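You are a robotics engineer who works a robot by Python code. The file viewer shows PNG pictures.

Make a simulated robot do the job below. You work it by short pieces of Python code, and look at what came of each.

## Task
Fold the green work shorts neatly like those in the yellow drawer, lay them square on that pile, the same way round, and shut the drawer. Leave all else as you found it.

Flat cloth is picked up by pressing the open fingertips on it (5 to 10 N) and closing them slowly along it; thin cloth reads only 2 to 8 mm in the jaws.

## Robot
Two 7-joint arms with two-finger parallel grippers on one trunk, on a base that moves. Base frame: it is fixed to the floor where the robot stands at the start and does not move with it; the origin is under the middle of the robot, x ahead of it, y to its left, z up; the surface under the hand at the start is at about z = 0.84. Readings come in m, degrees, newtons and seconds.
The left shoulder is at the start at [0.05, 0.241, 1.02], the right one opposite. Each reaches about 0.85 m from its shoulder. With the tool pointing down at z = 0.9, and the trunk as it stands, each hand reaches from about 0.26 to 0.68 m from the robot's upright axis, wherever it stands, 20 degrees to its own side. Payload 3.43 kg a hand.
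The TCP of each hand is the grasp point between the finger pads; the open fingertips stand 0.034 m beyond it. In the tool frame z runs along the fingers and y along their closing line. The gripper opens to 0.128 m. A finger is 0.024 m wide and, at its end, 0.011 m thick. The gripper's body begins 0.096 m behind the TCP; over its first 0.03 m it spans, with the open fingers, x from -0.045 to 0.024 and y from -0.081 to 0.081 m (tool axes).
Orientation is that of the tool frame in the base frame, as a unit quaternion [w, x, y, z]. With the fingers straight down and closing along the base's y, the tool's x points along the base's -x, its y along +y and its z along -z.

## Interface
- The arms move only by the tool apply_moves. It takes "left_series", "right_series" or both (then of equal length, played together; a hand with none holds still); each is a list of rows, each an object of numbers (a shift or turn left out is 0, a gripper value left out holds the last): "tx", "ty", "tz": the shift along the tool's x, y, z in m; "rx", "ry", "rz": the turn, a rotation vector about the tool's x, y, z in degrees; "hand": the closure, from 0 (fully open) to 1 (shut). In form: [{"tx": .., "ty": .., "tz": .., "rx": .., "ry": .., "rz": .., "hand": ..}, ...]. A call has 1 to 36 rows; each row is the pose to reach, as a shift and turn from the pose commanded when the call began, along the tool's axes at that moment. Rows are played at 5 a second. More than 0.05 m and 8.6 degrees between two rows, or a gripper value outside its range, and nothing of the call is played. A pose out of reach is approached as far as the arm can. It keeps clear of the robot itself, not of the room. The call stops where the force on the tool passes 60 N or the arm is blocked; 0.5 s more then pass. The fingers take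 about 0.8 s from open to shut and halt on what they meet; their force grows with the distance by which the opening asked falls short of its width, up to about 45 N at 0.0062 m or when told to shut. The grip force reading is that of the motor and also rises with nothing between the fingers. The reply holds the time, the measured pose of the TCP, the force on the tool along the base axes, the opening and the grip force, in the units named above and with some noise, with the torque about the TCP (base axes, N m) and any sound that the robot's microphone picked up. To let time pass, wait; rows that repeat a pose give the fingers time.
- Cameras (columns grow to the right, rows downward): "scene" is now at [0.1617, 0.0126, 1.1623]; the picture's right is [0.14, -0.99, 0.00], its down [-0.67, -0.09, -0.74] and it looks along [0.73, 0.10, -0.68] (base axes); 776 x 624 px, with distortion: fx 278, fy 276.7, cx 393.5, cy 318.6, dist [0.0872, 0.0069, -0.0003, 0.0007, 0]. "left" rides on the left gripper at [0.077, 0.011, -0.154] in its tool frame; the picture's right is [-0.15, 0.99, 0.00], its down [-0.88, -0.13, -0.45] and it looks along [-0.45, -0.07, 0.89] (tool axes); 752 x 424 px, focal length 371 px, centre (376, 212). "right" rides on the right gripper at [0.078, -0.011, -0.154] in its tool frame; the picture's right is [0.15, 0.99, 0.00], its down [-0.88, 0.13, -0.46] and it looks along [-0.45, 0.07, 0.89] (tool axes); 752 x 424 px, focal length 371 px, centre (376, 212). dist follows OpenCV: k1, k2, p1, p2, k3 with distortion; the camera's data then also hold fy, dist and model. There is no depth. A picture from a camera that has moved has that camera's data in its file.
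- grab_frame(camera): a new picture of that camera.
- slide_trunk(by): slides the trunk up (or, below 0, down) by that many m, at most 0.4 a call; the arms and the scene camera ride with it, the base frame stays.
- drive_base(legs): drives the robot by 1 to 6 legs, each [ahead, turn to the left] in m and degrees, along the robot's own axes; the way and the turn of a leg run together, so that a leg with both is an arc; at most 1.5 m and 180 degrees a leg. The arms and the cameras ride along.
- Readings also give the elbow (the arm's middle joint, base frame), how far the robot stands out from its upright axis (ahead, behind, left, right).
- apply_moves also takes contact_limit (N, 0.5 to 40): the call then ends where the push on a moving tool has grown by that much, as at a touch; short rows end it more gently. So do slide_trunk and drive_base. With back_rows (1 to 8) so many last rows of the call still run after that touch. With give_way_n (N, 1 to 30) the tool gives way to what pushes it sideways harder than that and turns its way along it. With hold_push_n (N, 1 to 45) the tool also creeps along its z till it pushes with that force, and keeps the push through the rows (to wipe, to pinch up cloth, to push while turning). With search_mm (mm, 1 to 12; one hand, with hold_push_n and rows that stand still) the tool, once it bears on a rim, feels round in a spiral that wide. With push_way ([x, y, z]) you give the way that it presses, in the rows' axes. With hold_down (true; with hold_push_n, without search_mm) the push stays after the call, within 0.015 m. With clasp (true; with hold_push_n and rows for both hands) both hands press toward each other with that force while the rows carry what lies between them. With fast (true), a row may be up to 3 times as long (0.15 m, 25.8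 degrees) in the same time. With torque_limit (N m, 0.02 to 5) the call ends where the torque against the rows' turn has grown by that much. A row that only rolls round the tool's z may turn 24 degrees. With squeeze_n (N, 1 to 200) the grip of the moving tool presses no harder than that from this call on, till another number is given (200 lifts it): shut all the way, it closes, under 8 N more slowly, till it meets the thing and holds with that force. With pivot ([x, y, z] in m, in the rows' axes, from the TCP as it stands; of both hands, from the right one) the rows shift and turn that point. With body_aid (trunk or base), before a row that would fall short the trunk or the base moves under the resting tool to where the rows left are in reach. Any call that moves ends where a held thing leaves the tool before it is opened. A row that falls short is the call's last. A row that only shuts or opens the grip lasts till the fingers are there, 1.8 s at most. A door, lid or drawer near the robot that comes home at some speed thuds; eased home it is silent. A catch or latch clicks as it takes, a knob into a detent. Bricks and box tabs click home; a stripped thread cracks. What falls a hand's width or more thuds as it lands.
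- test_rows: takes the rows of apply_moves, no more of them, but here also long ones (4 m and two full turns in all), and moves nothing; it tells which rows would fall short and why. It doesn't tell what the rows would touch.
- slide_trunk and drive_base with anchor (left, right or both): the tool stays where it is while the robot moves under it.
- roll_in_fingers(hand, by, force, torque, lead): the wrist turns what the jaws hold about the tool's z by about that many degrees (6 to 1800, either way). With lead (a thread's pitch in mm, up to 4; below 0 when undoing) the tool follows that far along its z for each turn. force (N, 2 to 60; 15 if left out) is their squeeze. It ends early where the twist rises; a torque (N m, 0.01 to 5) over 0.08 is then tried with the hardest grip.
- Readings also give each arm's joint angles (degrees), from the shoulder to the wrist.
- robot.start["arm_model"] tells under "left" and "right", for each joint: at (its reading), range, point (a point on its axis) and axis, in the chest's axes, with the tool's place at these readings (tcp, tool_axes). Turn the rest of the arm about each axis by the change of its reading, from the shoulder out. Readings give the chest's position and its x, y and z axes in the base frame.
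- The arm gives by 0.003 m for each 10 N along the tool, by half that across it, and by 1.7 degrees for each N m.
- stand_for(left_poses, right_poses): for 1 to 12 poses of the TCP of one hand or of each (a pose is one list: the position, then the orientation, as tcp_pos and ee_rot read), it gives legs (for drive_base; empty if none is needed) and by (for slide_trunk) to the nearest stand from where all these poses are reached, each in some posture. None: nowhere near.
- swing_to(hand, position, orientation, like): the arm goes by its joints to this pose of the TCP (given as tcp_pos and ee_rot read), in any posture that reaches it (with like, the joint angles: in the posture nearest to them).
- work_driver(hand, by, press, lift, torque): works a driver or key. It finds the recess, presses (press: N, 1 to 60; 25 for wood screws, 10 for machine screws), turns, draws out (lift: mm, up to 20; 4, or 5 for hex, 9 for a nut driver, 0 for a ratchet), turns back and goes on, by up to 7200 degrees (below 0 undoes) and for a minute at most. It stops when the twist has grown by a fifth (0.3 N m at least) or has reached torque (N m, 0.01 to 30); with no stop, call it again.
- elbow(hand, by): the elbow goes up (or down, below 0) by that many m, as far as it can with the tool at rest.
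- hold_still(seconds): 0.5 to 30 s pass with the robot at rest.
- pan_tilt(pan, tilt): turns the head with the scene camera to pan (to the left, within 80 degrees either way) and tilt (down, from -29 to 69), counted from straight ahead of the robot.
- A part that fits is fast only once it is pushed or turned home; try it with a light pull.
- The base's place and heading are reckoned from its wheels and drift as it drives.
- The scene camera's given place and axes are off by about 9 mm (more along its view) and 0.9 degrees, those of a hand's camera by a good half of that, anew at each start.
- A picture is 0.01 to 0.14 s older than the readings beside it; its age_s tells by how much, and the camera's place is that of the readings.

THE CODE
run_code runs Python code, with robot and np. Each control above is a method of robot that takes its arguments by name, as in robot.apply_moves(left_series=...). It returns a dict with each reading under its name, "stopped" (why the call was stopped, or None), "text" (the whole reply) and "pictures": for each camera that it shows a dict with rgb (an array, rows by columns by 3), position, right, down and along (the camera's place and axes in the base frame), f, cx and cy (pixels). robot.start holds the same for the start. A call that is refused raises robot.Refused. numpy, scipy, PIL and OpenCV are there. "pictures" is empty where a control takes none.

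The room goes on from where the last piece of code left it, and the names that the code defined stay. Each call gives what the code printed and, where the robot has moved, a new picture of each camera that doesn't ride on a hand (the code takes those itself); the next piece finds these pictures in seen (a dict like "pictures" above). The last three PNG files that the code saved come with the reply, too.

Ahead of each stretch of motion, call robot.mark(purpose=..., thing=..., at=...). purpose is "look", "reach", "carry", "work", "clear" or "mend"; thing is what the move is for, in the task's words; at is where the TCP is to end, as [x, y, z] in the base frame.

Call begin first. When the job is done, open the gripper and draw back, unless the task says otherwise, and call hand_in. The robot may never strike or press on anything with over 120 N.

Request:
begin()

```text
The code runs in /workdir/runs/start0.
time_s: 0.0
left_tcp_pos: [0.4567, 0.3126, 0.975]
left_ee_rot: [0.001, -0.001, 1.0, -0.001]
left_force: [0.0, 0.0, 0.0]
left_torque: [0.0, 0.0, 0.0]
left_gripper_width: 0.128
left_grip_force: 0.0
left_joint angles: [135.3, 50.7, -118.8, 91.3, -62.8, 97.5, -144.5]
left_elbow: [0.205, 0.47, 1.162]
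right_tcp_pos: [0.4306, -0.093, 0.9905]
right_ee_rot: [0.0, 0.0, 1.0, 0.0]
right_force: [0.0, 0.0, 0.0]
right_torque: [0.0, 0.0, 0.0]
right_gripper_width: 0.128
right_grip_force: 0.1
right_joint angles: [123.0, 25.3, -96.1, 90.5, -60.1, 98.0, -114.2]
right_elbow: [0.293, -0.355, 1.175]
trunk travel left (down, up): [-0.191, 0.21]
robot x, y, heading: [-0.0014, -0.0019, -0.2]
stands out: [0.5, 0.28, 0.54, 0.42]
chest position: [-0.0, 0.0, 1.0197]
chest axes: [[1.0, 0.0, 0.0], [0.0, 1.0, 0.0], [0.0, 0.0, 1.0]]
head pan, tilt: [7.9, 42.6]
at 0 s; pictures: scene
```

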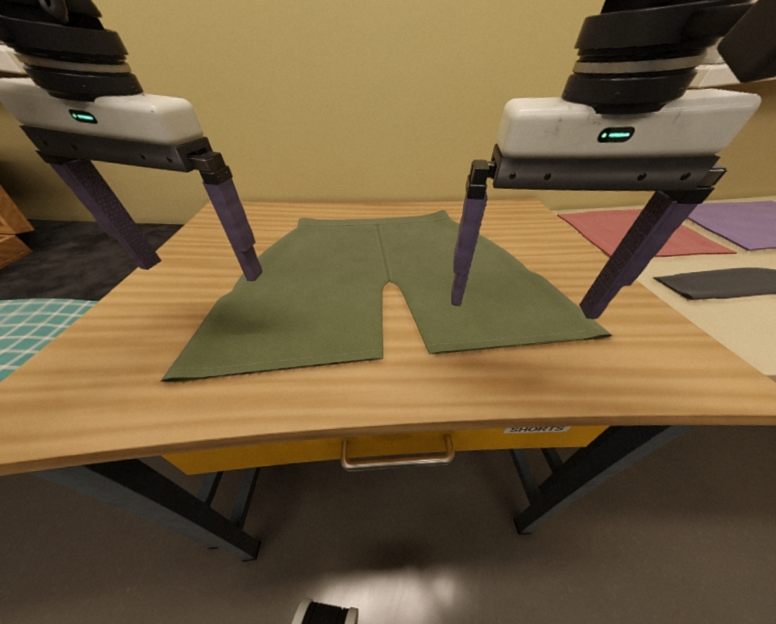

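```python
import numpy as np, cv2, json
from PIL import Image
s=robot.start
for k,v in s.items():
    if k=='pictures':
        for c,p in v.items():
            print(c,{a:(b if a!='rgb' else b.shape) for a,b in p.items()})
    else: print(k,v)
for c in ['left','right','scene']:
    r=robot.grab_frame(camera=c)
    p=r['pictures'][c]
    print(c,{a:(b if a!='rgb' else b.shape) for a,b in p.items()})
    Image.fromarray(p['rgb']).resize((p['rgb'].shape[1]*2,p['rgb'].shape[0]*2),Image.LANCZOS).save(f'{c}0.png')
print([m for m in dir(robot) if not m.startswith('_')])
```

```text
stopped None
text time_s: 0.0
left_tcp_pos: [0.4567, 0.3126, 0.975]
left_ee_rot: [0.001, -0.001, 1.0, -0.001]
left_force: [0.0, 0.0, 0.0]
left_torque: [0.0, 0.0, 0.0]
left_gripper_width: 0.128
left_grip_force: 0.0
left_joint angles: [135.3, 50.7, -118.8, 91.3, -62.8, 97.5, -144.5]
left_elbow: [0.205, 0.47, 1.162]
right_tcp_pos: [0.4306, -0.093, 0.9905]
right_ee_rot: [0.0, 0.0, 1.0, 0.0]
right_force: [0.0, 0.0, 0.0]
right_torque: [0.0, 0.0, 0.0]
right_gripper_width: 0.128
right_grip_force: 0.1
right_joint angles: [123.0, 25.3, -96.1, 90.5, -60.1, 98.0, -114.2]
right_elbow: [0.293, -0.355, 1.175]
trunk travel left (down, up): [-0.191, 0.21]
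robot x, y, heading: [-0.0014, -0.0019, -0.2]
stands out: [0.5, 0.28, 0.54, 0.42]
chest position: [-0.0, 0.0, 1.0197]
chest axes: [[1.0, 0.0, 0.0], [0.0, 1.0, 0.0], [0.0, 0.0, 1.0]]
head pan, tilt: [7.9, 42.6]
time_s 0.0
left_tcp_pos [0.4567, 0.3126, 0.975]
left_ee_rot [0.001, -0.001, 1.0, -0.001]
left_force [0.0, 0.0, 0.0]
left_torque [0.0, 0.0, 0.0]
left_gripper_width 0.128
left_grip_force 0.0
left_joint angles [135.3, 50.7, -118.8, 91.3, -62.8, 97.5, -144.5]
left_elbow [0.205, 0.47, 1.162]
right_tcp_pos [0.4306, -0.093, 0.9905]
right_ee_rot [0.0, 0.0, 1.0, 0.0]
right_force [0.0, 0.0, 0.0]
right_torque [0.0, 0.0, 0.0]
right_gripper_width 0.128
right_grip_force 0.1
right_joint angles [123.0, 25.3, -96.1, 90.5, -60.1, 98.0, -114.2]
right_elbow [0.293, -0.355, 1.175]
trunk travel left (down, up) [-0.191, 0.21]
robot x, y, heading [-0.0014, -0.0019, -0.2]
stands out [0.5, 0.28, 0.54, 0.42]
chest position [-0.0, 0.0, 1.0197]
chest axes [[1.0, 0.0, 0.0], [0.0, 1.0, 0.0], [0.0, 0.0, 1.0]]
head pan, tilt [7.9, 42.6]
scene {'position': array([0.1617, 0.0126, 1.1623]), 'right': array([ 0.1367, -0.9906,  0.    ]), 'down': array([-0.6707, -0.0926, -0.7359]), 'along': array([ 0.729 ,  0.1006, -0.6771]), 'f': 278.0, 'cx': 393.5, 'cy': 318.6, 'fy': 276.7, 'dist': array([ 0.0872,  0.0069, -0.0003,  0.0007,  0.    ]), 'model': 'radial', 'age_s': 0.046, 'rgb': (624, 776, 3)}
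right {'position': array([ 0.3534, -0.1039,  1.1448]), 'right': array([-1.455e-01,  9.894e-01,  9.000e-04]), 'down': array([0.8806, 0.129 , 0.4558]), 'along': array([ 0.4509,  0.067 , -0.8901]), 'f': 371.1, 'cx': 376.0, 'cy': 212.0, 'age_s': 0.054, 'rgb': (424, 752, 3)}
left {'position': array([0.3783, 0.3231, 1.1294]), 'right': array([1.443e-01, 9.896e-01, 2.000e-04]), 'down': array([ 0.8801, -0.1284,  0.4572]), 'along': array([ 0.4524, -0.0658, -0.8894]), 'f': 371.1, 'cx': 376.0, 'cy': 212.0, 'age_s': 0.051, 'rgb': (424, 752, 3)}
arm_model {'left': {'at': [135.28, 50.65, -118.77, 91.34, -62.75, 97.53, -144.5], 'range': [[-66.0, 170.0], [-23.0, 147.0], [-147.0, 147.0], [2.0, 144.0], [-164.0, 164.0], [-115.0, 115.0], [-172.0, 172.0]], 'point': [[0.05, 0.1768, 0.0], [0.05, 0.2412, 0.0], [0.0915, 0.3131, 0.0419], [0.2047, 0.4698, 0.1425], [0.2916, 0.4299, 0.1643], [0.4565, 0.3128, 0.1913], [0.4565, 0.3128, 0.1363]], 'axis': [[0.0, -1.0, 0.0], [-0.7105, 0.0, 0.7037], [-0.4462, -0.7733, -0.4505], [0.3609, 0.3052, -0.8813], [-0.8083, 0.5737, -0.1323], [0.5788, 0.8154, -0.0001], [-0.001, 0.0009, 1.0]], 'slides': [False, False, False, False, False, False, False], 'tcp': [0.4567, 0.3126, -0.0447], 'tool_axes': [[-1.0, -0.0024, -0.001], [-0.0023, 1.0, -0.0009], [0.001, -0.0009, -1.0]]}, 'right': {'at': [123.0, 25.27, -96.07, 90.51, -60.08, 97.96, -114.22], 'range': [[-66.0, 170.0], [-23.0, 147.0], [-147.0, 147.0], [2.0, 144.0], [-164.0, 164.0], [-115.0, 115.0], [-172.0, 172.0]], 'point': [[0.05, -0.1767, 0.0], [0.05, -0.2411, 0.0], [0.1205, -0.2808, 0.0458], [0.2934, -0.3555, 0.1555], [0.3477, -0.2772, 0.1786], [0.4307, -0.093, 0.2068], [0.4307, -0.093, 0.1518]], 'axis': [[0.0, -1.0, 0.0], [0.5446, 0.0, -0.8387], [0.7585, -0.4268, 0.4925], [-0.5037, 0.0957, 0.8586], [0.4068, 0.903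, 0.138], [-0.9118, 0.4107, 0.0004], [-0.0005, -0.0002, -1.0]], 'slides': [False, False, False, False, False, False, False], 'tcp': [0.4306, -0.093, -0.0292], 'tool_axes': [[-1.0, 0.0004, 0.0005], [0.0004, 1.0, -0.0002], [-0.0005, -0.0002, -1.0]]}}
left {'position': array([0.3783, 0.3231, 1.1294]), 'right': array([1.443e-01, 9.896e-01, 2.000e-04]), 'down': array([ 0.8801, -0.1284,  0.4572]), 'along': array([ 0.4524, -0.0658, -0.8894]), 'f': 371.1, 'cx': 376.0, 'cy': 212.0, 'age_s': 0.051, 'rgb': (424, 752, 3)}
right {'position': array([ 0.3534, -0.1039,  1.1448]), 'right': array([-1.455e-01,  9.894e-01,  9.000e-04]), 'down': array([0.8806, 0.129 , 0.4558]), 'along': array([ 0.4509,  0.067 , -0.8901]), 'f': 371.1, 'cx': 376.0, 'cy': 212.0, 'age_s': 0.054, 'rgb': (424, 752, 3)}
scene {'position': array([0.1617, 0.0126, 1.1623]), 'right': array([ 0.1367, -0.9906,  0.    ]), 'down': array([-0.6707, -0.0926, -0.7359]), 'along': array([ 0.729 ,  0.1006, -0.6771]), 'f': 278.0, 'cx': 393.5, 'cy': 318.6, 'fy': 276.7, 'dist': array([ 0.0872,  0.0069, -0.0003,  0.0007,  0.    ]), 'model': 'radial', 'age_s': 0.046, 'rgb': (624, 776, 3)}
['Refused', 'start']
at 0 s; pictures: left0.png, right0.png, scene0.png
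```

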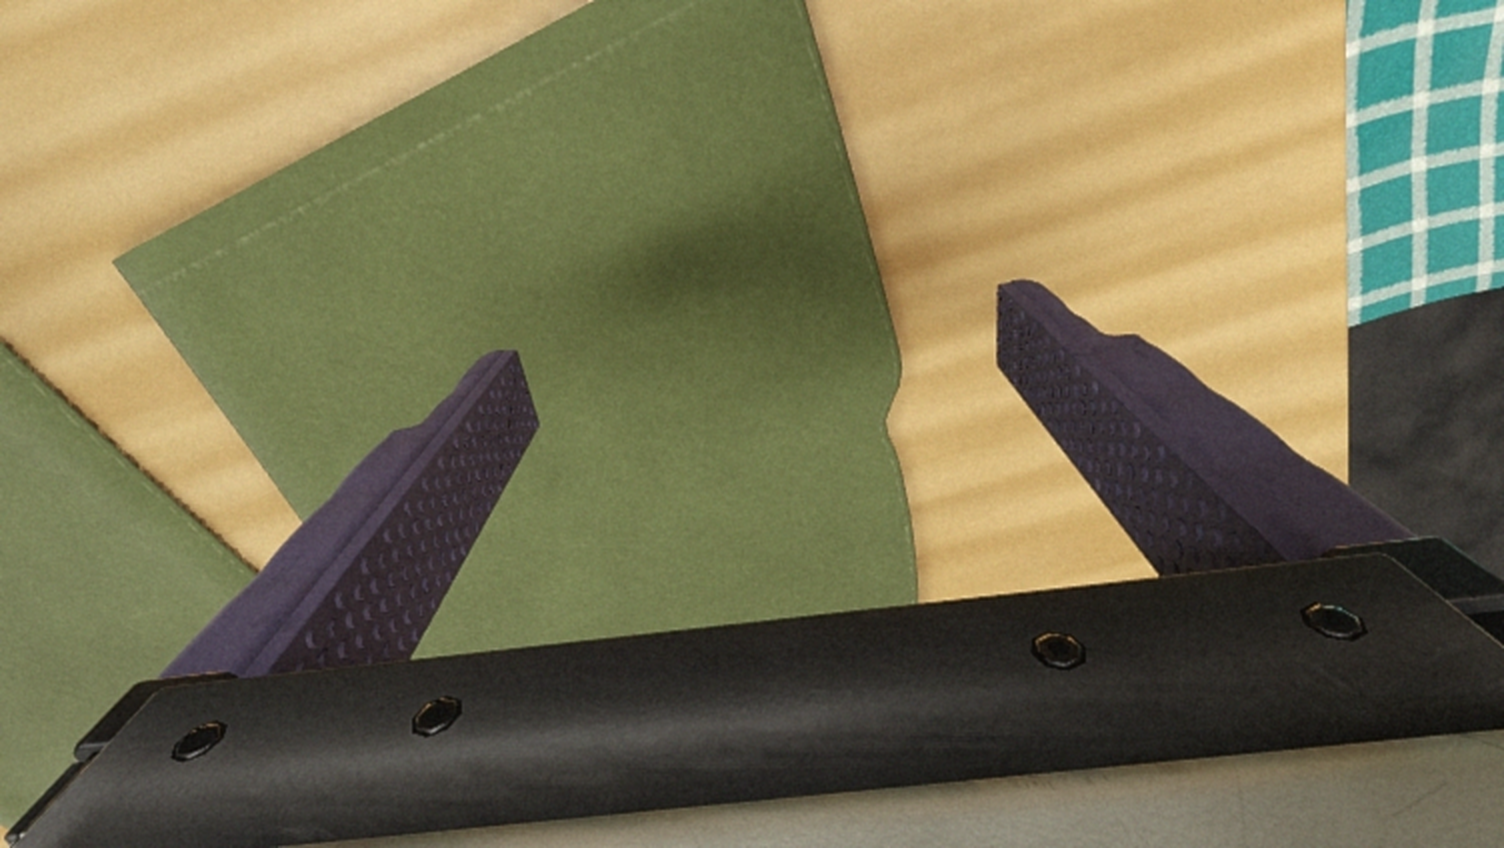

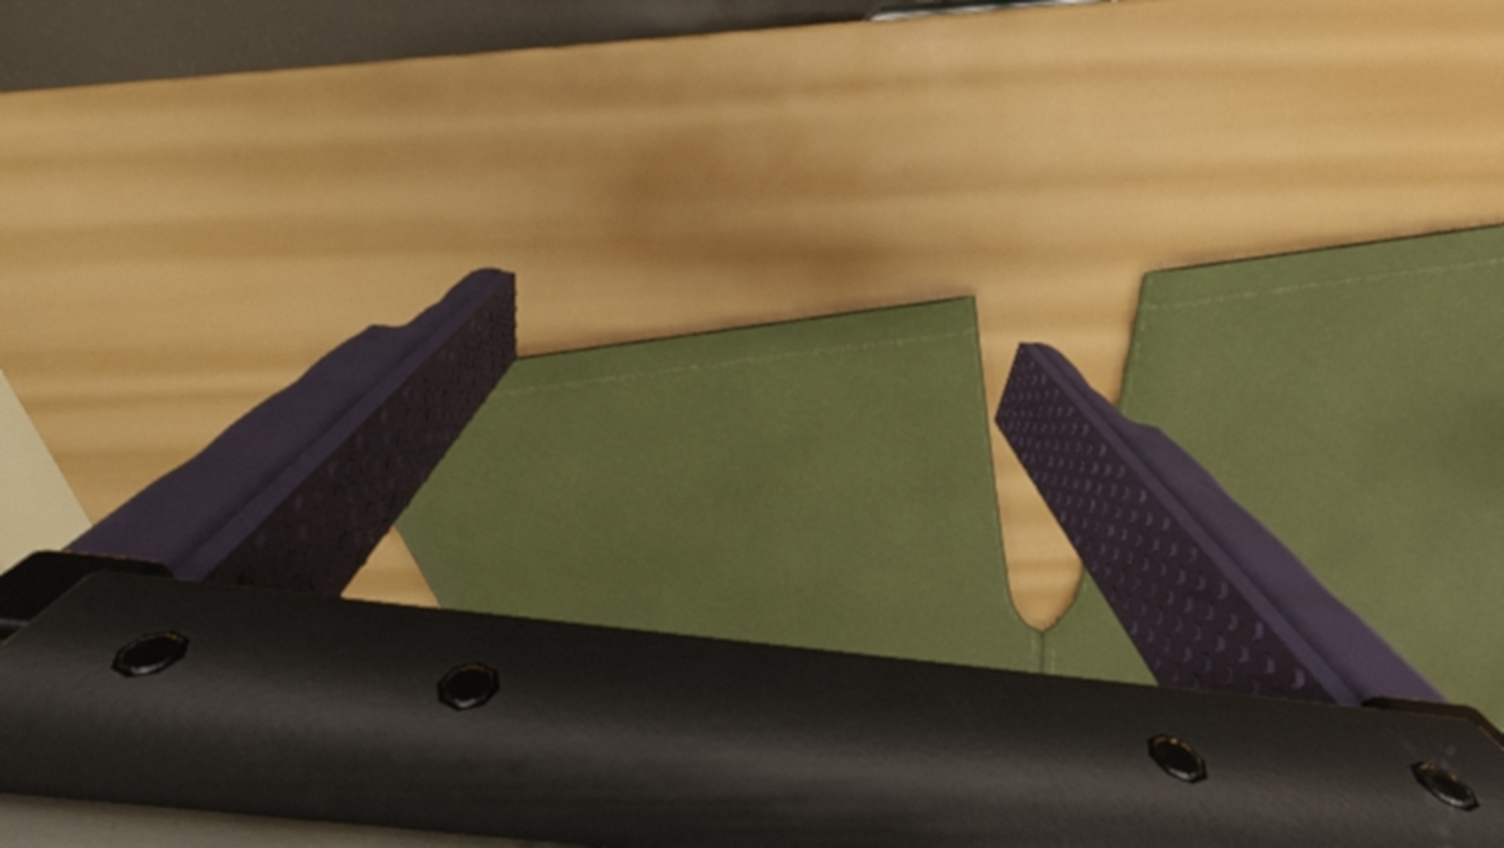

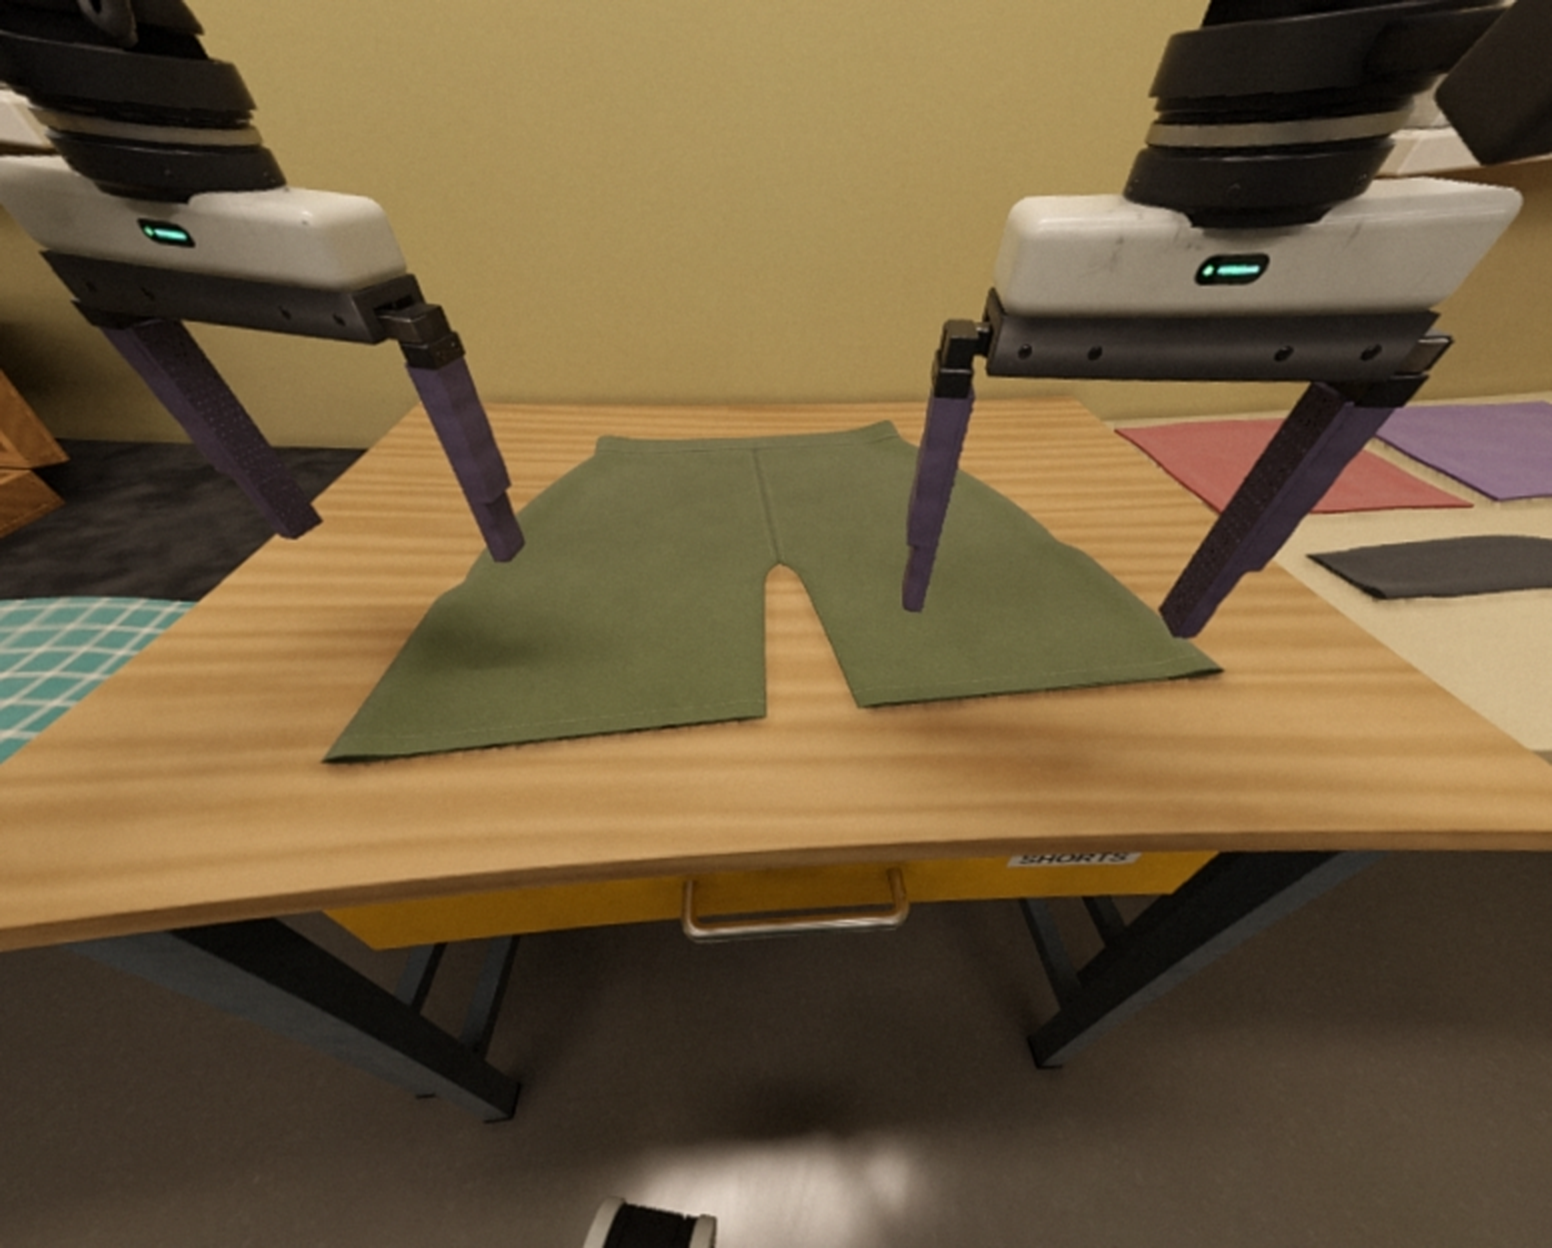

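```python
from scipy.spatial.transform import Rotation as Rot
def camK(p):
    return np.array([[p['f'],0,p['cx']],[0,p.get('fy',p['f']),p['cy']],[0,0,1.]]), np.array(p.get('dist',np.zeros(5)),float)
def camR(p): return np.array([p['right'],p['down'],p['along']],float)
def ray(p,u,v):
    K,D=camK(p)
    n=cv2.undistortPointsIter(np.array([[[u,v]]],float),K,D,None,None,(cv2.TERM_CRITERIA_COUNT,100,0))[0,0]
    d=camR(p).T@np.array([n[0],n[1],1.]); return np.array(p['position'],float),d/np.linalg.norm(d)
def onz(p,u,v,z):
    o,d=ray(p,u,v); return o+d*(z-o[2])/d[2]
def proj(p,X):
    X=np.atleast_2d(np.array(X,float)); K,D=camK(p)
    c=(X-p['position'])@camR(p).T
    x=c[:,0]/c[:,2]; y=c[:,1]/c[:,2]; r2=x*x+y*y
    k=1+D[0]*r2+D[1]*r2**2+D[4]*r2**3
    xd=x*k+2*D[2]*x*y+D[3]*(r2+2*x*x); yd=y*k+D[2]*(r2+2*y*y)+2*D[3]*x*y
    uv=np.stack([K[0,0]*xd+K[0,2],K[1,1]*yd+K[1,2]],1); uv[c[:,2]<=0.01]=-1e4
    return uv
def tri(obs):
    A=np.zeros((3,3));b=np.zeros(3);rs=[]
    for p,u,v in obs:
        o,d=ray(p,u,v);M=np.eye(3)-np.outer(d,d);A+=M;b+=M@o;rs.append((o,M))
    X=np.linalg.solve(A,b); return X,[float(np.linalg.norm(M@(X-o))) for o,M in rs]
def top(p,z,xr,yr,res=0.001,grid=0.05,name=None):
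    xs=np.arange(xr[1],xr[0],-res); ys=np.arange(yr[1],yr[0],-res)
    Xg,Yg=np.meshgrid(xs,ys,indexing='ij')
    uv=proj(p,np.stack([Xg.ravel(),Yg.ravel(),np.full(Xg.size,z)],1)).reshape(len(xs),len(ys),2).astype(np.float32)
    im=cv2.remap(p['rgb'],uv[...,0],uv[...,1],cv2.INTER_CUBIC).copy()
    if grid:
        ov=im.copy()
        for x in np.arange(np.ceil(xr[0]/grid)*grid,xr[1],grid):
            r=int(round((xr[1]-x)/res)); cv2.line(ov,(0,r),(im.shape[1],r),(255,255,255),1); cv2.putText(im,f'{x:.2f}',(2,r-2),0,0.4,(0,255,255),1); cv2.putText(ov,f'{x:.2f}',(2,r-2),0,0.4,(0,255,255),1)
        for y in np.arange(np.ceil(yr[0]/grid)*grid,yr[1],grid):
            c=int(round((yr[1]-y)/res)); cv2.line(ov,(c,0),(c,im.shape[0]),(255,255,255),1); cv2.putText(im,f'{y:.2f}',(c+2,12),0,0.4,(0,255,255),1);cv2.putText(ov,f'{y:.2f}',(c+2,12),0,0.4,(0,255,255),1)
        im=cv2.addWeighted(im,0.75,ov,0.25,0)
    if name: Image.fromarray(im).save(name)
    return im
def grab(c): return robot.grab_frame(camera=c)['pictures'][c]
def save(p,name,k=2,box=None):
    im=Image.fromarray(p['rgb'])
    if box: im=im.crop(box)
    im.resize((int(im.width*k),int(im.height*k)),Image.LANCZOS).save(name)
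S0=grab('scene');L0=grab('left');R0=grab('right')
top(S0,0.84,(0.2,1.25),(-0.5,0.7),name='t_s.png')
a=top(L0,0.84,(0.2,0.9),(-0.4,0.6));b=top(R0,0.84,(0.2,0.9),(-0.4,0.6))
Image.fromarray(np.vstack([a,b])).save('t_lr.png')
print(tri([(S0,383,357.5),(L0,57,130.5),(R0,572,136)]))
print(tri([(S0,430,353),(R0,487,148)]))
print(tri([(S0,390,281),(R0,521,316)]))
```

```text
(array([0.4154932 , 0.06604787, 0.84531142]), [0.003218032959728698, 0.0023392377692454626, 0.0034679819362913576])
(array([ 0.42937028, -0.00270401,  0.85376793]), [0.0013190418225890368, 0.0013190418225891116])
(array([0.59330893, 0.07925233, 0.85858797]), [0.0007770033820241204, 0.0007770033820241819])
at 0 s; pictures: t_s.png, t_lr.png
```

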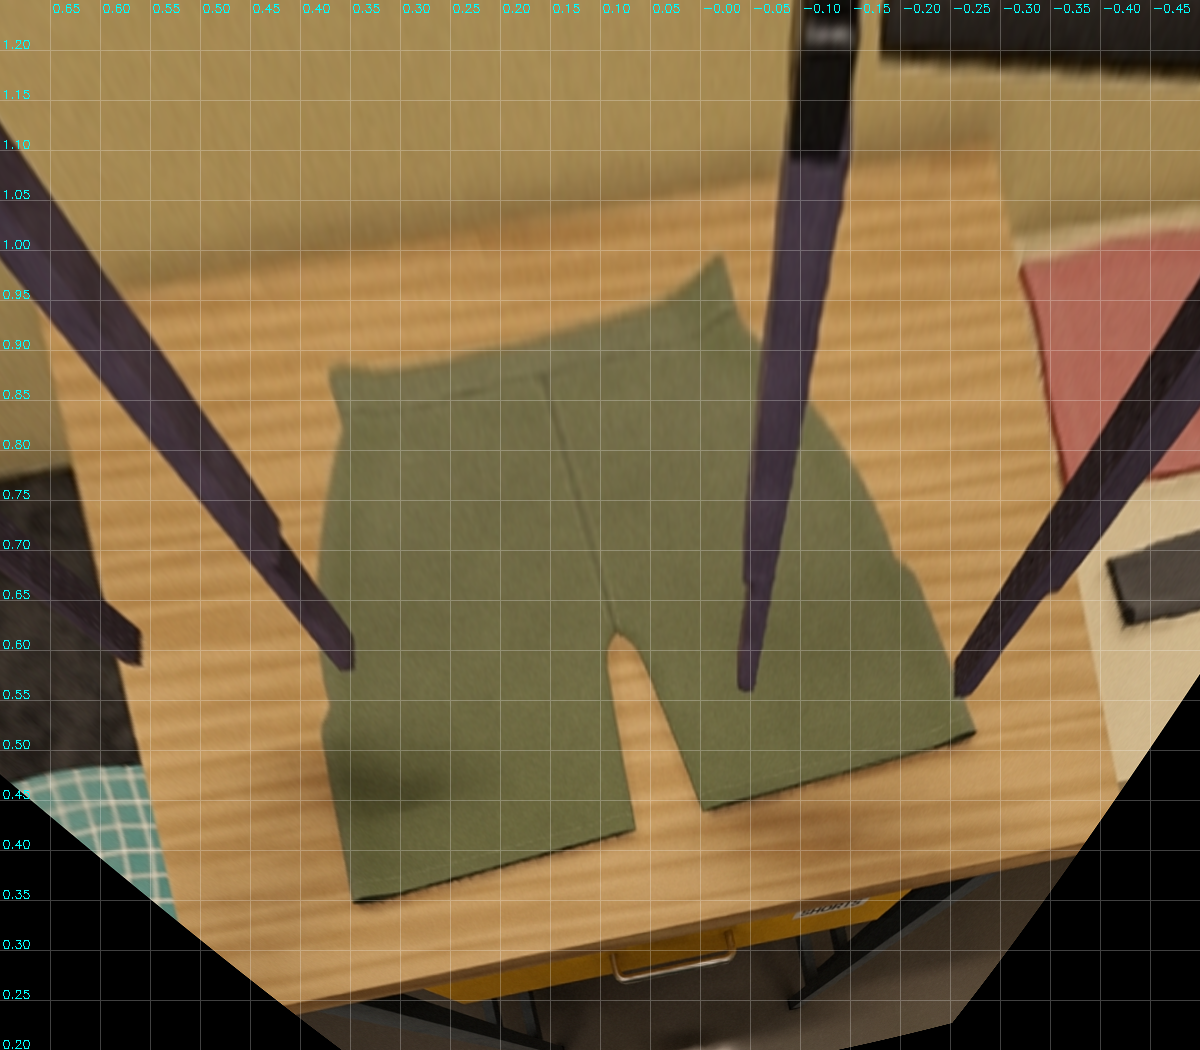

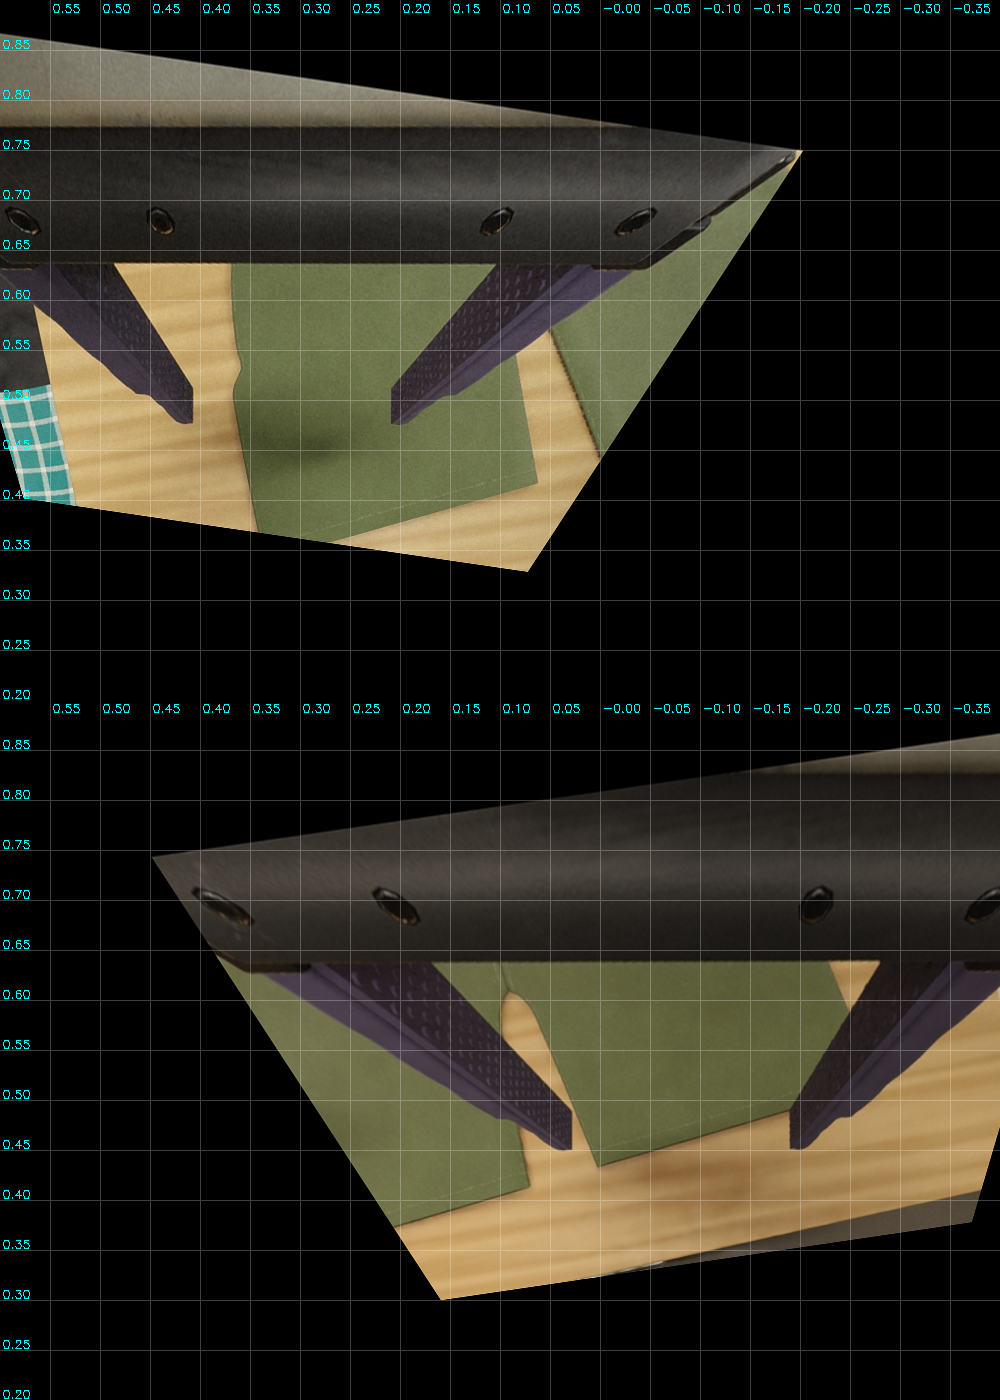

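```python
save(S0,'z1.png',4,(140,400,640,500))
save(R0,'z2.png',6,(400,0,620,50))
for nm,pts in dict(edge=[(0,466),(200,443),(400,421),(600,415),(770,416)]).items():
    print(nm,[onz(S0,u,v,0.84).round(3) for u,v in pts])
print([onz(R0,u,v,0.84).round(3) for u,v in [(0,46),(200,29),(435,10),(556,1)]])
print([onz(L0,u,v,0.84).round(3) for u,v in [(673,2),(674,160),(674,238)]])
```

```text
edge [array([0.243, 0.414, 0.84 ]), array([0.277, 0.245, 0.84 ]), array([0.327, 0.028, 0.84 ]), array([ 0.373, -0.207,  0.84 ]), array([ 0.406, -0.379,  0.84 ])]
[array([ 0.41, -0.38,  0.84]), array([ 0.377, -0.231,  0.84 ]), array([ 0.34 , -0.063,  0.84 ]), array([0.321, 0.022, 0.84 ])]
[array([0.396, 0.524, 0.84 ]), array([0.513, 0.55 , 0.84 ]), array([0.591, 0.566, 0.84 ])]
at 0 s; pictures: z1.png, z2.png
```

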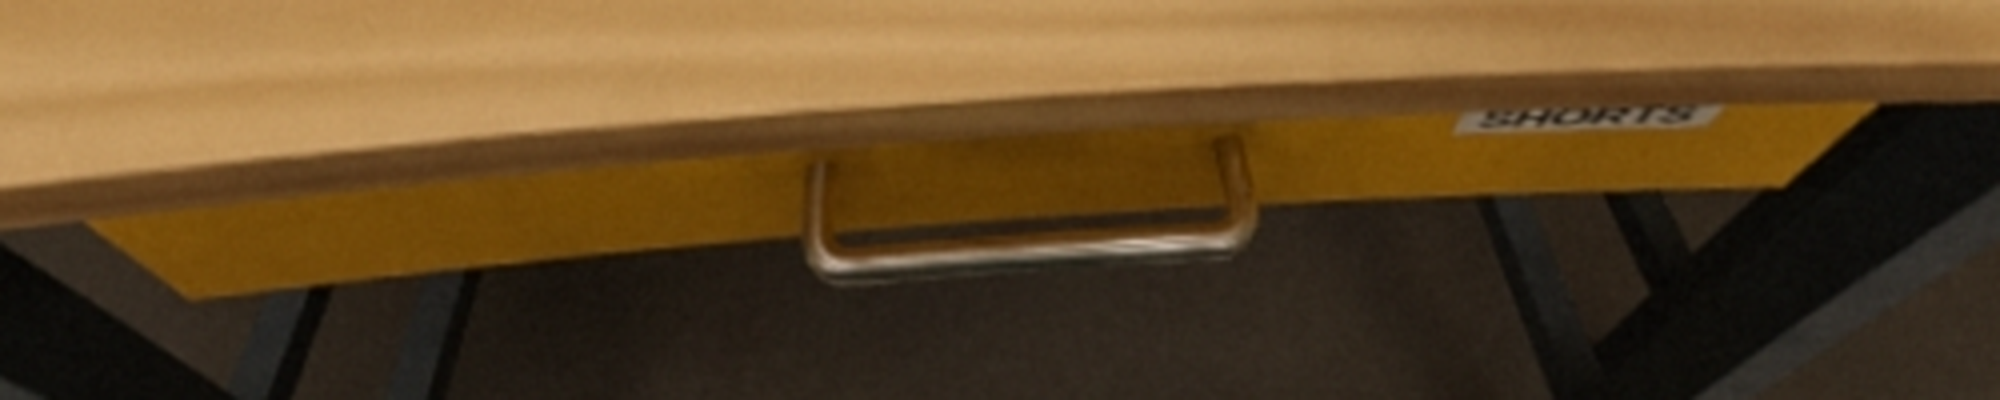

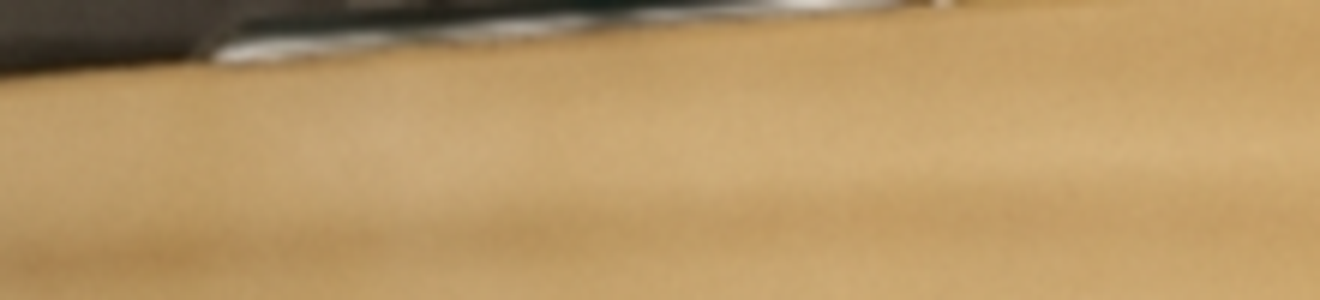

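```python
print(tri([(S0,451,459),(R0,436,7.5)]))
print(tri([(S0,345.5,466),(R0,557,-1)]))
th=np.radians(11.8); U=np.array([np.cos(th),np.sin(th),0]); V=np.array([-np.sin(th),np.cos(th),0]); Z=np.array([0,0,1.])
def T(X): X=np.array(X); return np.array([X@U,X@V,X[2]]).round(4)
print('edge',T([0.34,-0.063,.84]),T([0.41,-0.38,.84]),T([0.243,0.414,.84]))
for z in (0.70,0.72,0.74,0.76):
    print(z,[T(onz(S0,u,v,z)) for u,v in [(345.5,466),(451,459),(345,441),(447,435),(188,475),(586,447)]])
for u,v in [(259,559),(520,534)]: print('feet',T(onz(S0,u,v,0)))
for u,v in [(161,380),(383,357.5),(430,353),(611,335),(390,281),(299,218),(446,210),(378,222)]: print('shorts',T(onz(S0,u,v,0.845)))
```

```text
(array([ 0.33349464, -0.04735652,  0.73922494]), [0.0013180131345365506, 0.0013180131345365772])
(array([0.31032075, 0.09456245, 0.70002895]), [0.01487447177889416, 0.014874471778894147])
edge [ 0.3199 -0.1312  0.84  ] [ 0.3236 -0.4558  0.84  ] [0.3225 0.3556 0.84  ]
0.7 [array([0.3333, 0.0411, 0.7   ]), array([ 0.3322, -0.1222,  0.7   ]), array([0.3708, 0.0445, 0.7   ]), array([ 0.3692, -0.1243,  0.7   ]), array([0.3448, 0.2673, 0.7   ]), array([ 0.3423, -0.3364,  0.7   ])]
0.72 [array([0.3258, 0.0384, 0.72  ]), array([ 0.3248, -0.1178,  0.72  ]), array([0.3617, 0.0417, 0.72  ]), array([ 0.3602, -0.1198,  0.72  ]), array([0.3369, 0.2548, 0.72  ]), array([ 0.3345, -0.3228,  0.72  ])]
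0.74 [array([0.3183, 0.0357, 0.74  ]), array([ 0.3174, -0.1134,  0.74  ]), array([0.3526, 0.0388, 0.74  ]), array([ 0.3511, -0.1153,  0.74  ]), array([0.3289, 0.2424, 0.74  ]), array([ 0.3266, -0.3091,  0.74  ])]
0.76 [array([0.3109, 0.0331, 0.76  ]), array([ 0.31  , -0.1091,  0.76  ]), array([0.3436, 0.036 , 0.76  ]), array([ 0.3421, -0.1108,  0.76  ]), array([0.321 , 0.2299, 0.76  ]), array([ 0.3188, -0.2955,  0.76  ])]
feet [0.3627 0.3774 0.    ]
feet [ 0.3632 -0.4437  0.    ]
shorts [0.4078 0.2643 0.845 ]
shorts [ 0.4219 -0.0234  0.845 ]
shorts [ 0.4258 -0.0932  0.845 ]
shorts [ 0.4456 -0.3694  0.845 ]
shorts [ 0.6152 -0.0451  0.845 ]
shorts [0.9235 0.182  0.845 ]
shorts [ 0.9537 -0.2256  0.845 ]
shorts [ 0.8894 -0.0294  0.845 ]
at 0 s; pictures: none, as the robot has not moved
```

```python
from scipy.spatial.transform import Slerp
from scipy.interpolate import CubicSpline, PchipInterpolator
ST=dict(robot.start)
def upd(r):
    global ST
    ST.update({k:v for k,v in r.items() if k not in('pictures',)}); return r
def q2R(q): return Rot.from_quat([q[1],q[2],q[3],q[0]])
def R2q(R): x,y,z,w=R.as_quat(); return [float(w),float(x),float(y),float(z)]
def pose(h): return np.array(ST[h+'_tcp_pos'],float),q2R(ST[h+'_ee_rot'])
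def W(u,v,z): return u*U+v*V+z*Z
def mkR(zt,yt):
    zt=np.array(zt,float);zt/=np.linalg.norm(zt);yt=np.array(yt,float);yt=yt-zt*(yt@zt);yt/=np.linalg.norm(yt)
    return Rot.from_matrix(np.stack([np.cross(yt,zt),yt,zt],1))
def torow(p0,R0_,p,R,g=None):
    t=R0_.inv().apply(p-p0); r=(R0_.inv()*R).as_rotvec(degrees=True)
    d=dict(tx=float(t[0]),ty=float(t[1]),tz=float(t[2]),rx=float(r[0]),ry=float(r[1]),rz=float(r[2]))
    if g is not None: d['hand']=float(np.clip(g,0,1))
    return d
def rows_of(h,ps):
    p0,r0=pose(h); return [torow(p0,r0,*x) for x in ps]
def brief(r,hs=('left','right')):
    print('t',r.get('time_s'),'stopped',r.get('stopped'),'base',r.get('robot x, y, heading'),'chest z',r.get('chest position',[0,0,0])[2])
    for h in hs: print(' ',h,'T',T(r[h+'_tcp_pos']),'F',r[h+'_force'],'w',r[h+'_gripper_width'],'gf',r[h+'_grip_force'],'q',r[h+'_joint angles'],'el',T(r[h+'_elbow']))
    ex=[l for l in r['text'].split('\n') if not l.startswith(('left_','right_','time_s','trunk travel','robot x','stands out','chest','head pan'))]
    if ex: print('  |'.join(ex))
X=np.array([1.,0,0]);Y=np.array([0,1.,0])
for a in (20,35):
  for sg in (1,-1):
    zt=np.cos(np.radians(a))*X-np.sin(np.radians(a))*Z
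    Rg=mkR(zt,sg*Z)
    ps=[(np.array([0.55,-0.09,0.82]),Rg)]+[(np.array([x,-0.08,0.74]),Rg) for x in (0.62,0.70,0.62,0.55,0.5,0.45,0.4,0.35,0.3)]
    r=robot.test_rows(right_series=rows_of('right',ps))
    print(a,sg,'xt',Rg.as_matrix()[:,0].round(2),r['text'])
print(r.keys())
```

```text
20 1 xt [0. 1. 0.] right hand would fall short: row 9, 10 (row 9: the arm would meet the robot's body; short by 0.044 m and 0.0 degrees; no clear posture reaches the last pose from here; it does with the base -0.1 m ahead and 0.0 to the left; with body_aid the robot looks for a place from which the rows are in reach)
20 -1 xt [ 0. -1.  0.] right hand would fall short: row 9, 10 (row 9: the arm would meet the robot's body; short by 0.044 m and 0.0 degrees; no clear posture reaches the last pose from here; it does with the base -0.1 m ahead and 0.0 to the left; with body_aid the robot looks for a place from which the rows are in reach)
35 1 xt [-0.  1.  0.] right hand would fall short: row 9, 10 (row 9: the arm would meet the robot's body; short by 0.015 m and 0.0 degrees; no clear posture reaches the last pose from here; it does with the base -0.1 m ahead and 0.0 to the left; it does with the tool turned by [0.0, 30.0, 0.0] degrees about the base axes; with body_aid the robot looks for a place from which the rows are in reach)
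35 -1 xt [-0. -1.  0.] right hand would fall short: row 9, 10 (row 9: the arm would meet the robot's body; short by 0.015 m and 0.0 degrees; no clear posture reaches the last pose from here; it does with the base -0.1 m ahead and 0.0 to the left; it does with the tool turned by [-12.0, 21.0, -17.0] degrees about the base axes; with body_aid the robot looks for a place from which the rows are in reach)
dict_keys(['stopped', 'text', 'right hand would fall short', 'pictures'])
at 0 s; pictures: scene
```

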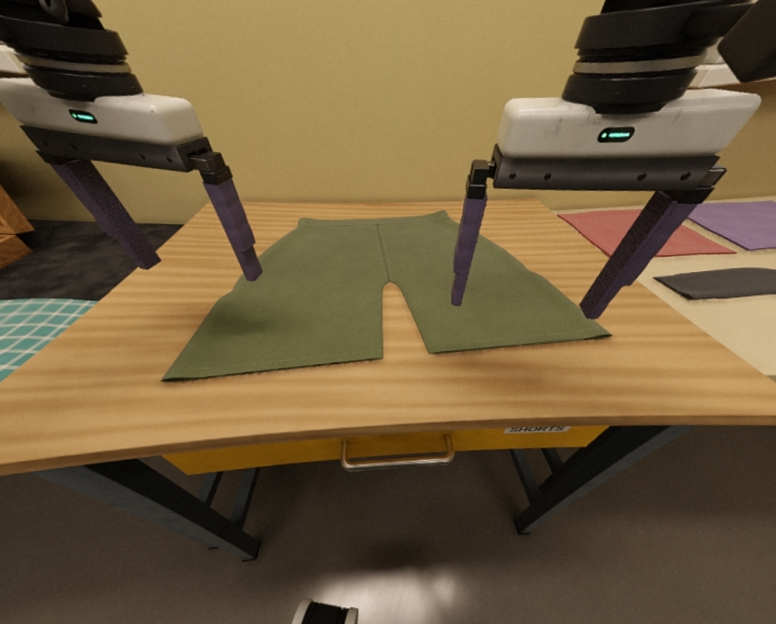

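```python
a=30; zt=np.cos(np.radians(a))*X-np.sin(np.radians(a))*Z; Rg=mkR(zt,Z)
r=robot.test_rows(right_series=rows_of('right',[(np.array([0.55,-0.09,0.82]),Rg)]+[(np.array([x,-0.08,0.735]),Rg) for x in (0.62,0.70,0.74,0.76,0.78,0.6,0.45,0.40,0.38)]))
print(r['text'])
robot.mark(purpose='reach',thing='yellow drawer',at=[float(x) for x in W(0.318,-0.039,0.74)])
r=upd(robot.drive_base(legs=[[-0.41,12.0]]))
brief(r); print(r['stands out'])
S1=grab('scene'); save(S1,'s1.png',2)
```

```text
every row is in reach
t 2.6 stopped None base [-0.3987, -0.0439, 11.9] chest z 1.0197
  left T [0.0582 0.355  0.9748] F [0.0, 0.4, -0.1] w 0.128 gf 0.1 q [135.3, 50.7, -118.8, 91.4, -62.8, 97.5, -144.5] el [-0.1947  0.5106  1.162 ]
  right T [ 0.0337 -0.0509  0.9903] F [-0.6, 0.0, 2.0] w 0.128 gf 0.0 q [123.0, 25.3, -96.1, 90.5, -60.1, 97.9, -114.2] el [-0.1023 -0.3137  1.175 ]
[0.5, 0.28, 0.54, 0.42]
at 3 s; pictures: scene, s1.png
```

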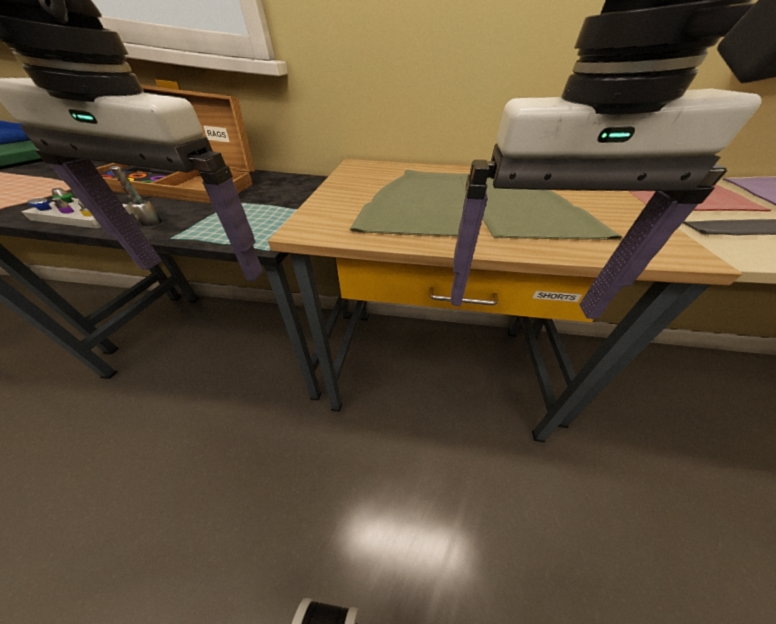

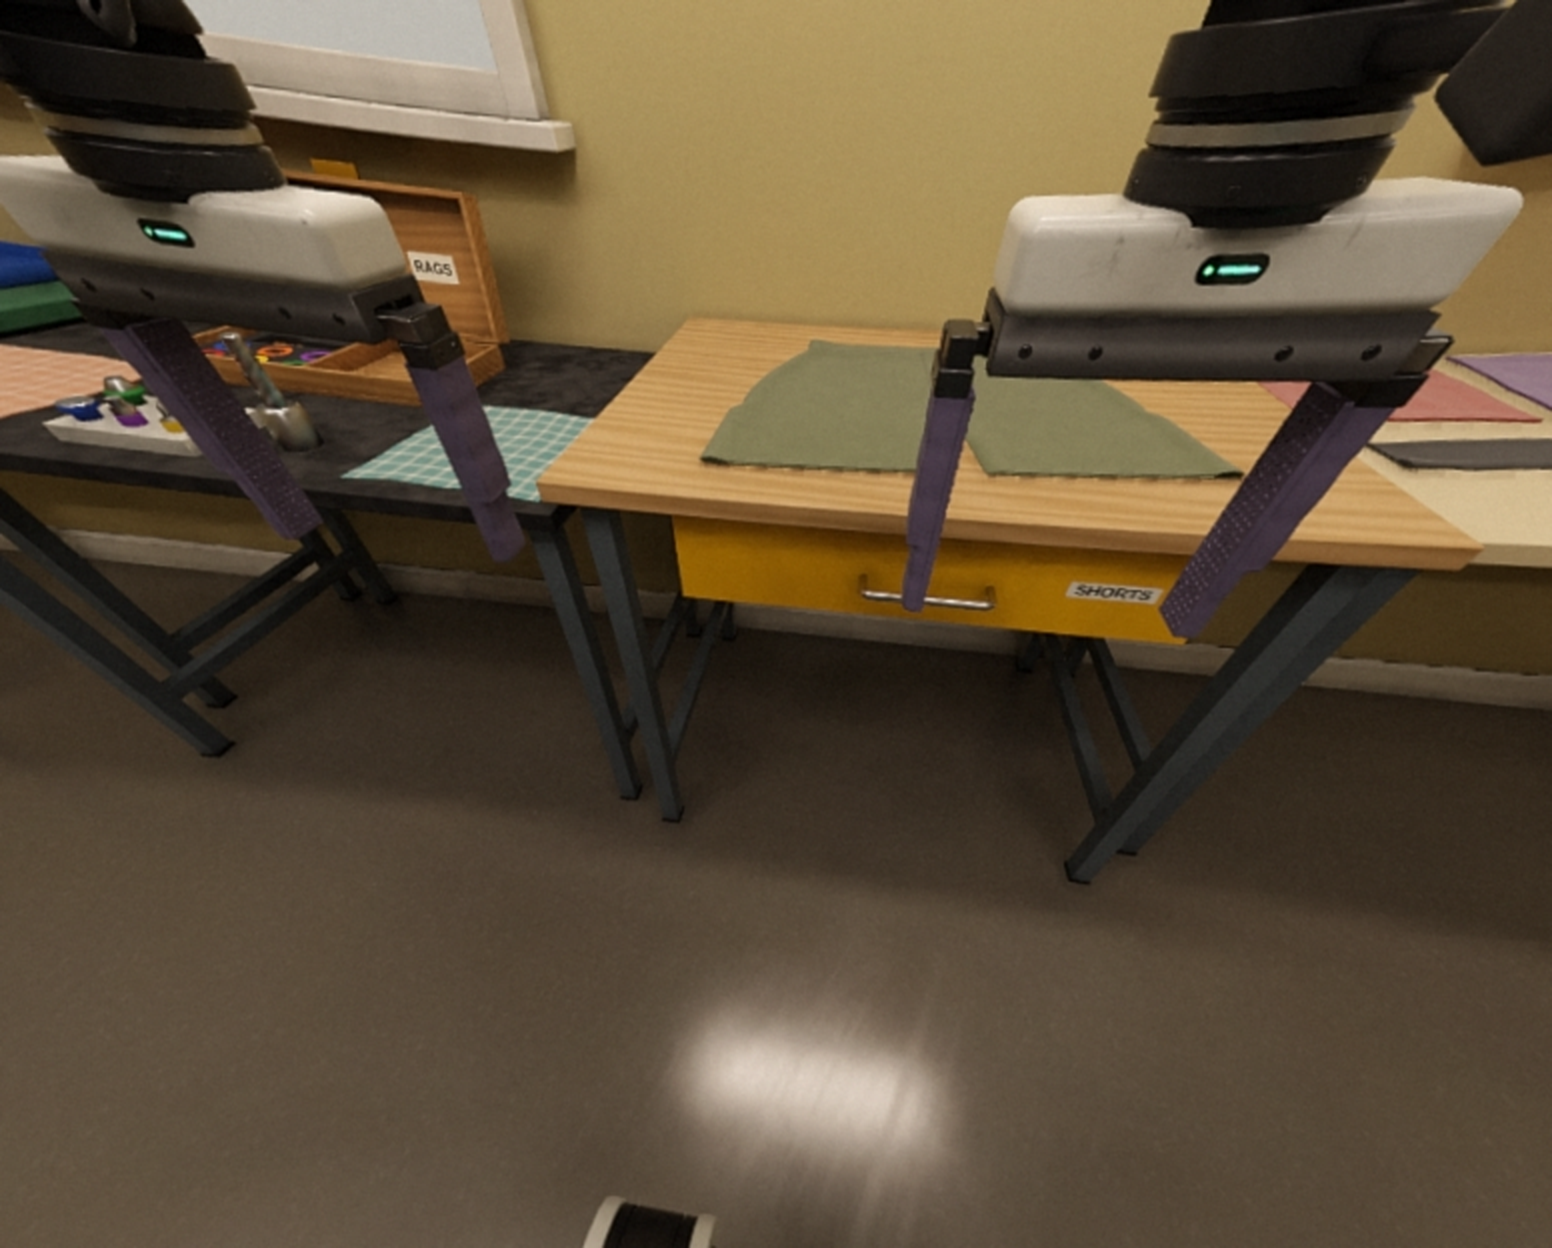

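```python
save(S1,'z1.png',6,(320,250,620,330))
for a,b in [((345.5,466),(432,296.5)),((451,459),(495,302.5)),((345,441),(432,289)),((447,435),(495,294.5)),((188,475),(341.5,298)),((586,447),(592,321)),((161,380),(350,230)),((430,353),(494,237)),((611,335),(620,238)),((299,218),(405,170.5)),((259,559),(338,409)),((520,534),(535,439))]:
    P,e=tri([(S0,*a),(S1,*b)]); print(T(P),np.round(e,4))
print([T(onz(S1,u,v,.84)) for u,v in [(270,242),(400,256),(740,274),(343,160)]])
```

```text
[0.3211 0.0364 0.7322] [0.0004 0.0004]
[ 0.3214 -0.1155  0.7294] [0.0003 0.0003]
[0.357  0.0387 0.7294] [0.0016 0.0016]
[ 0.3568 -0.119   0.7272] [0.0008 0.0008]
[0.3565 0.2859 0.6711] [0.0005 0.0005]
[ 0.3546 -0.3592  0.6689] [0.0013 0.0013]
[0.3981 0.2525 0.8565] [0.0011 0.0011]
[ 0.424  -0.0941  0.8469] [0.0013 0.0013]
[ 0.4444 -0.3669  0.8457] [0.0012 0.0012]
[0.8889 0.1722 0.8586] [0.001 0.001]
[0.3586 0.3753 0.0334] [0.009 0.009]
[ 0.3588 -0.4332  0.0261] [0.0009 0.0009]
[array([0.3358, 0.4305, 0.84  ]), array([0.3199, 0.118 , 0.84  ]), array([ 0.3167, -0.4994,  0.84  ]), array([1.056 , 0.4513, 0.84  ])]
at 3 s; pictures: z1.png
```

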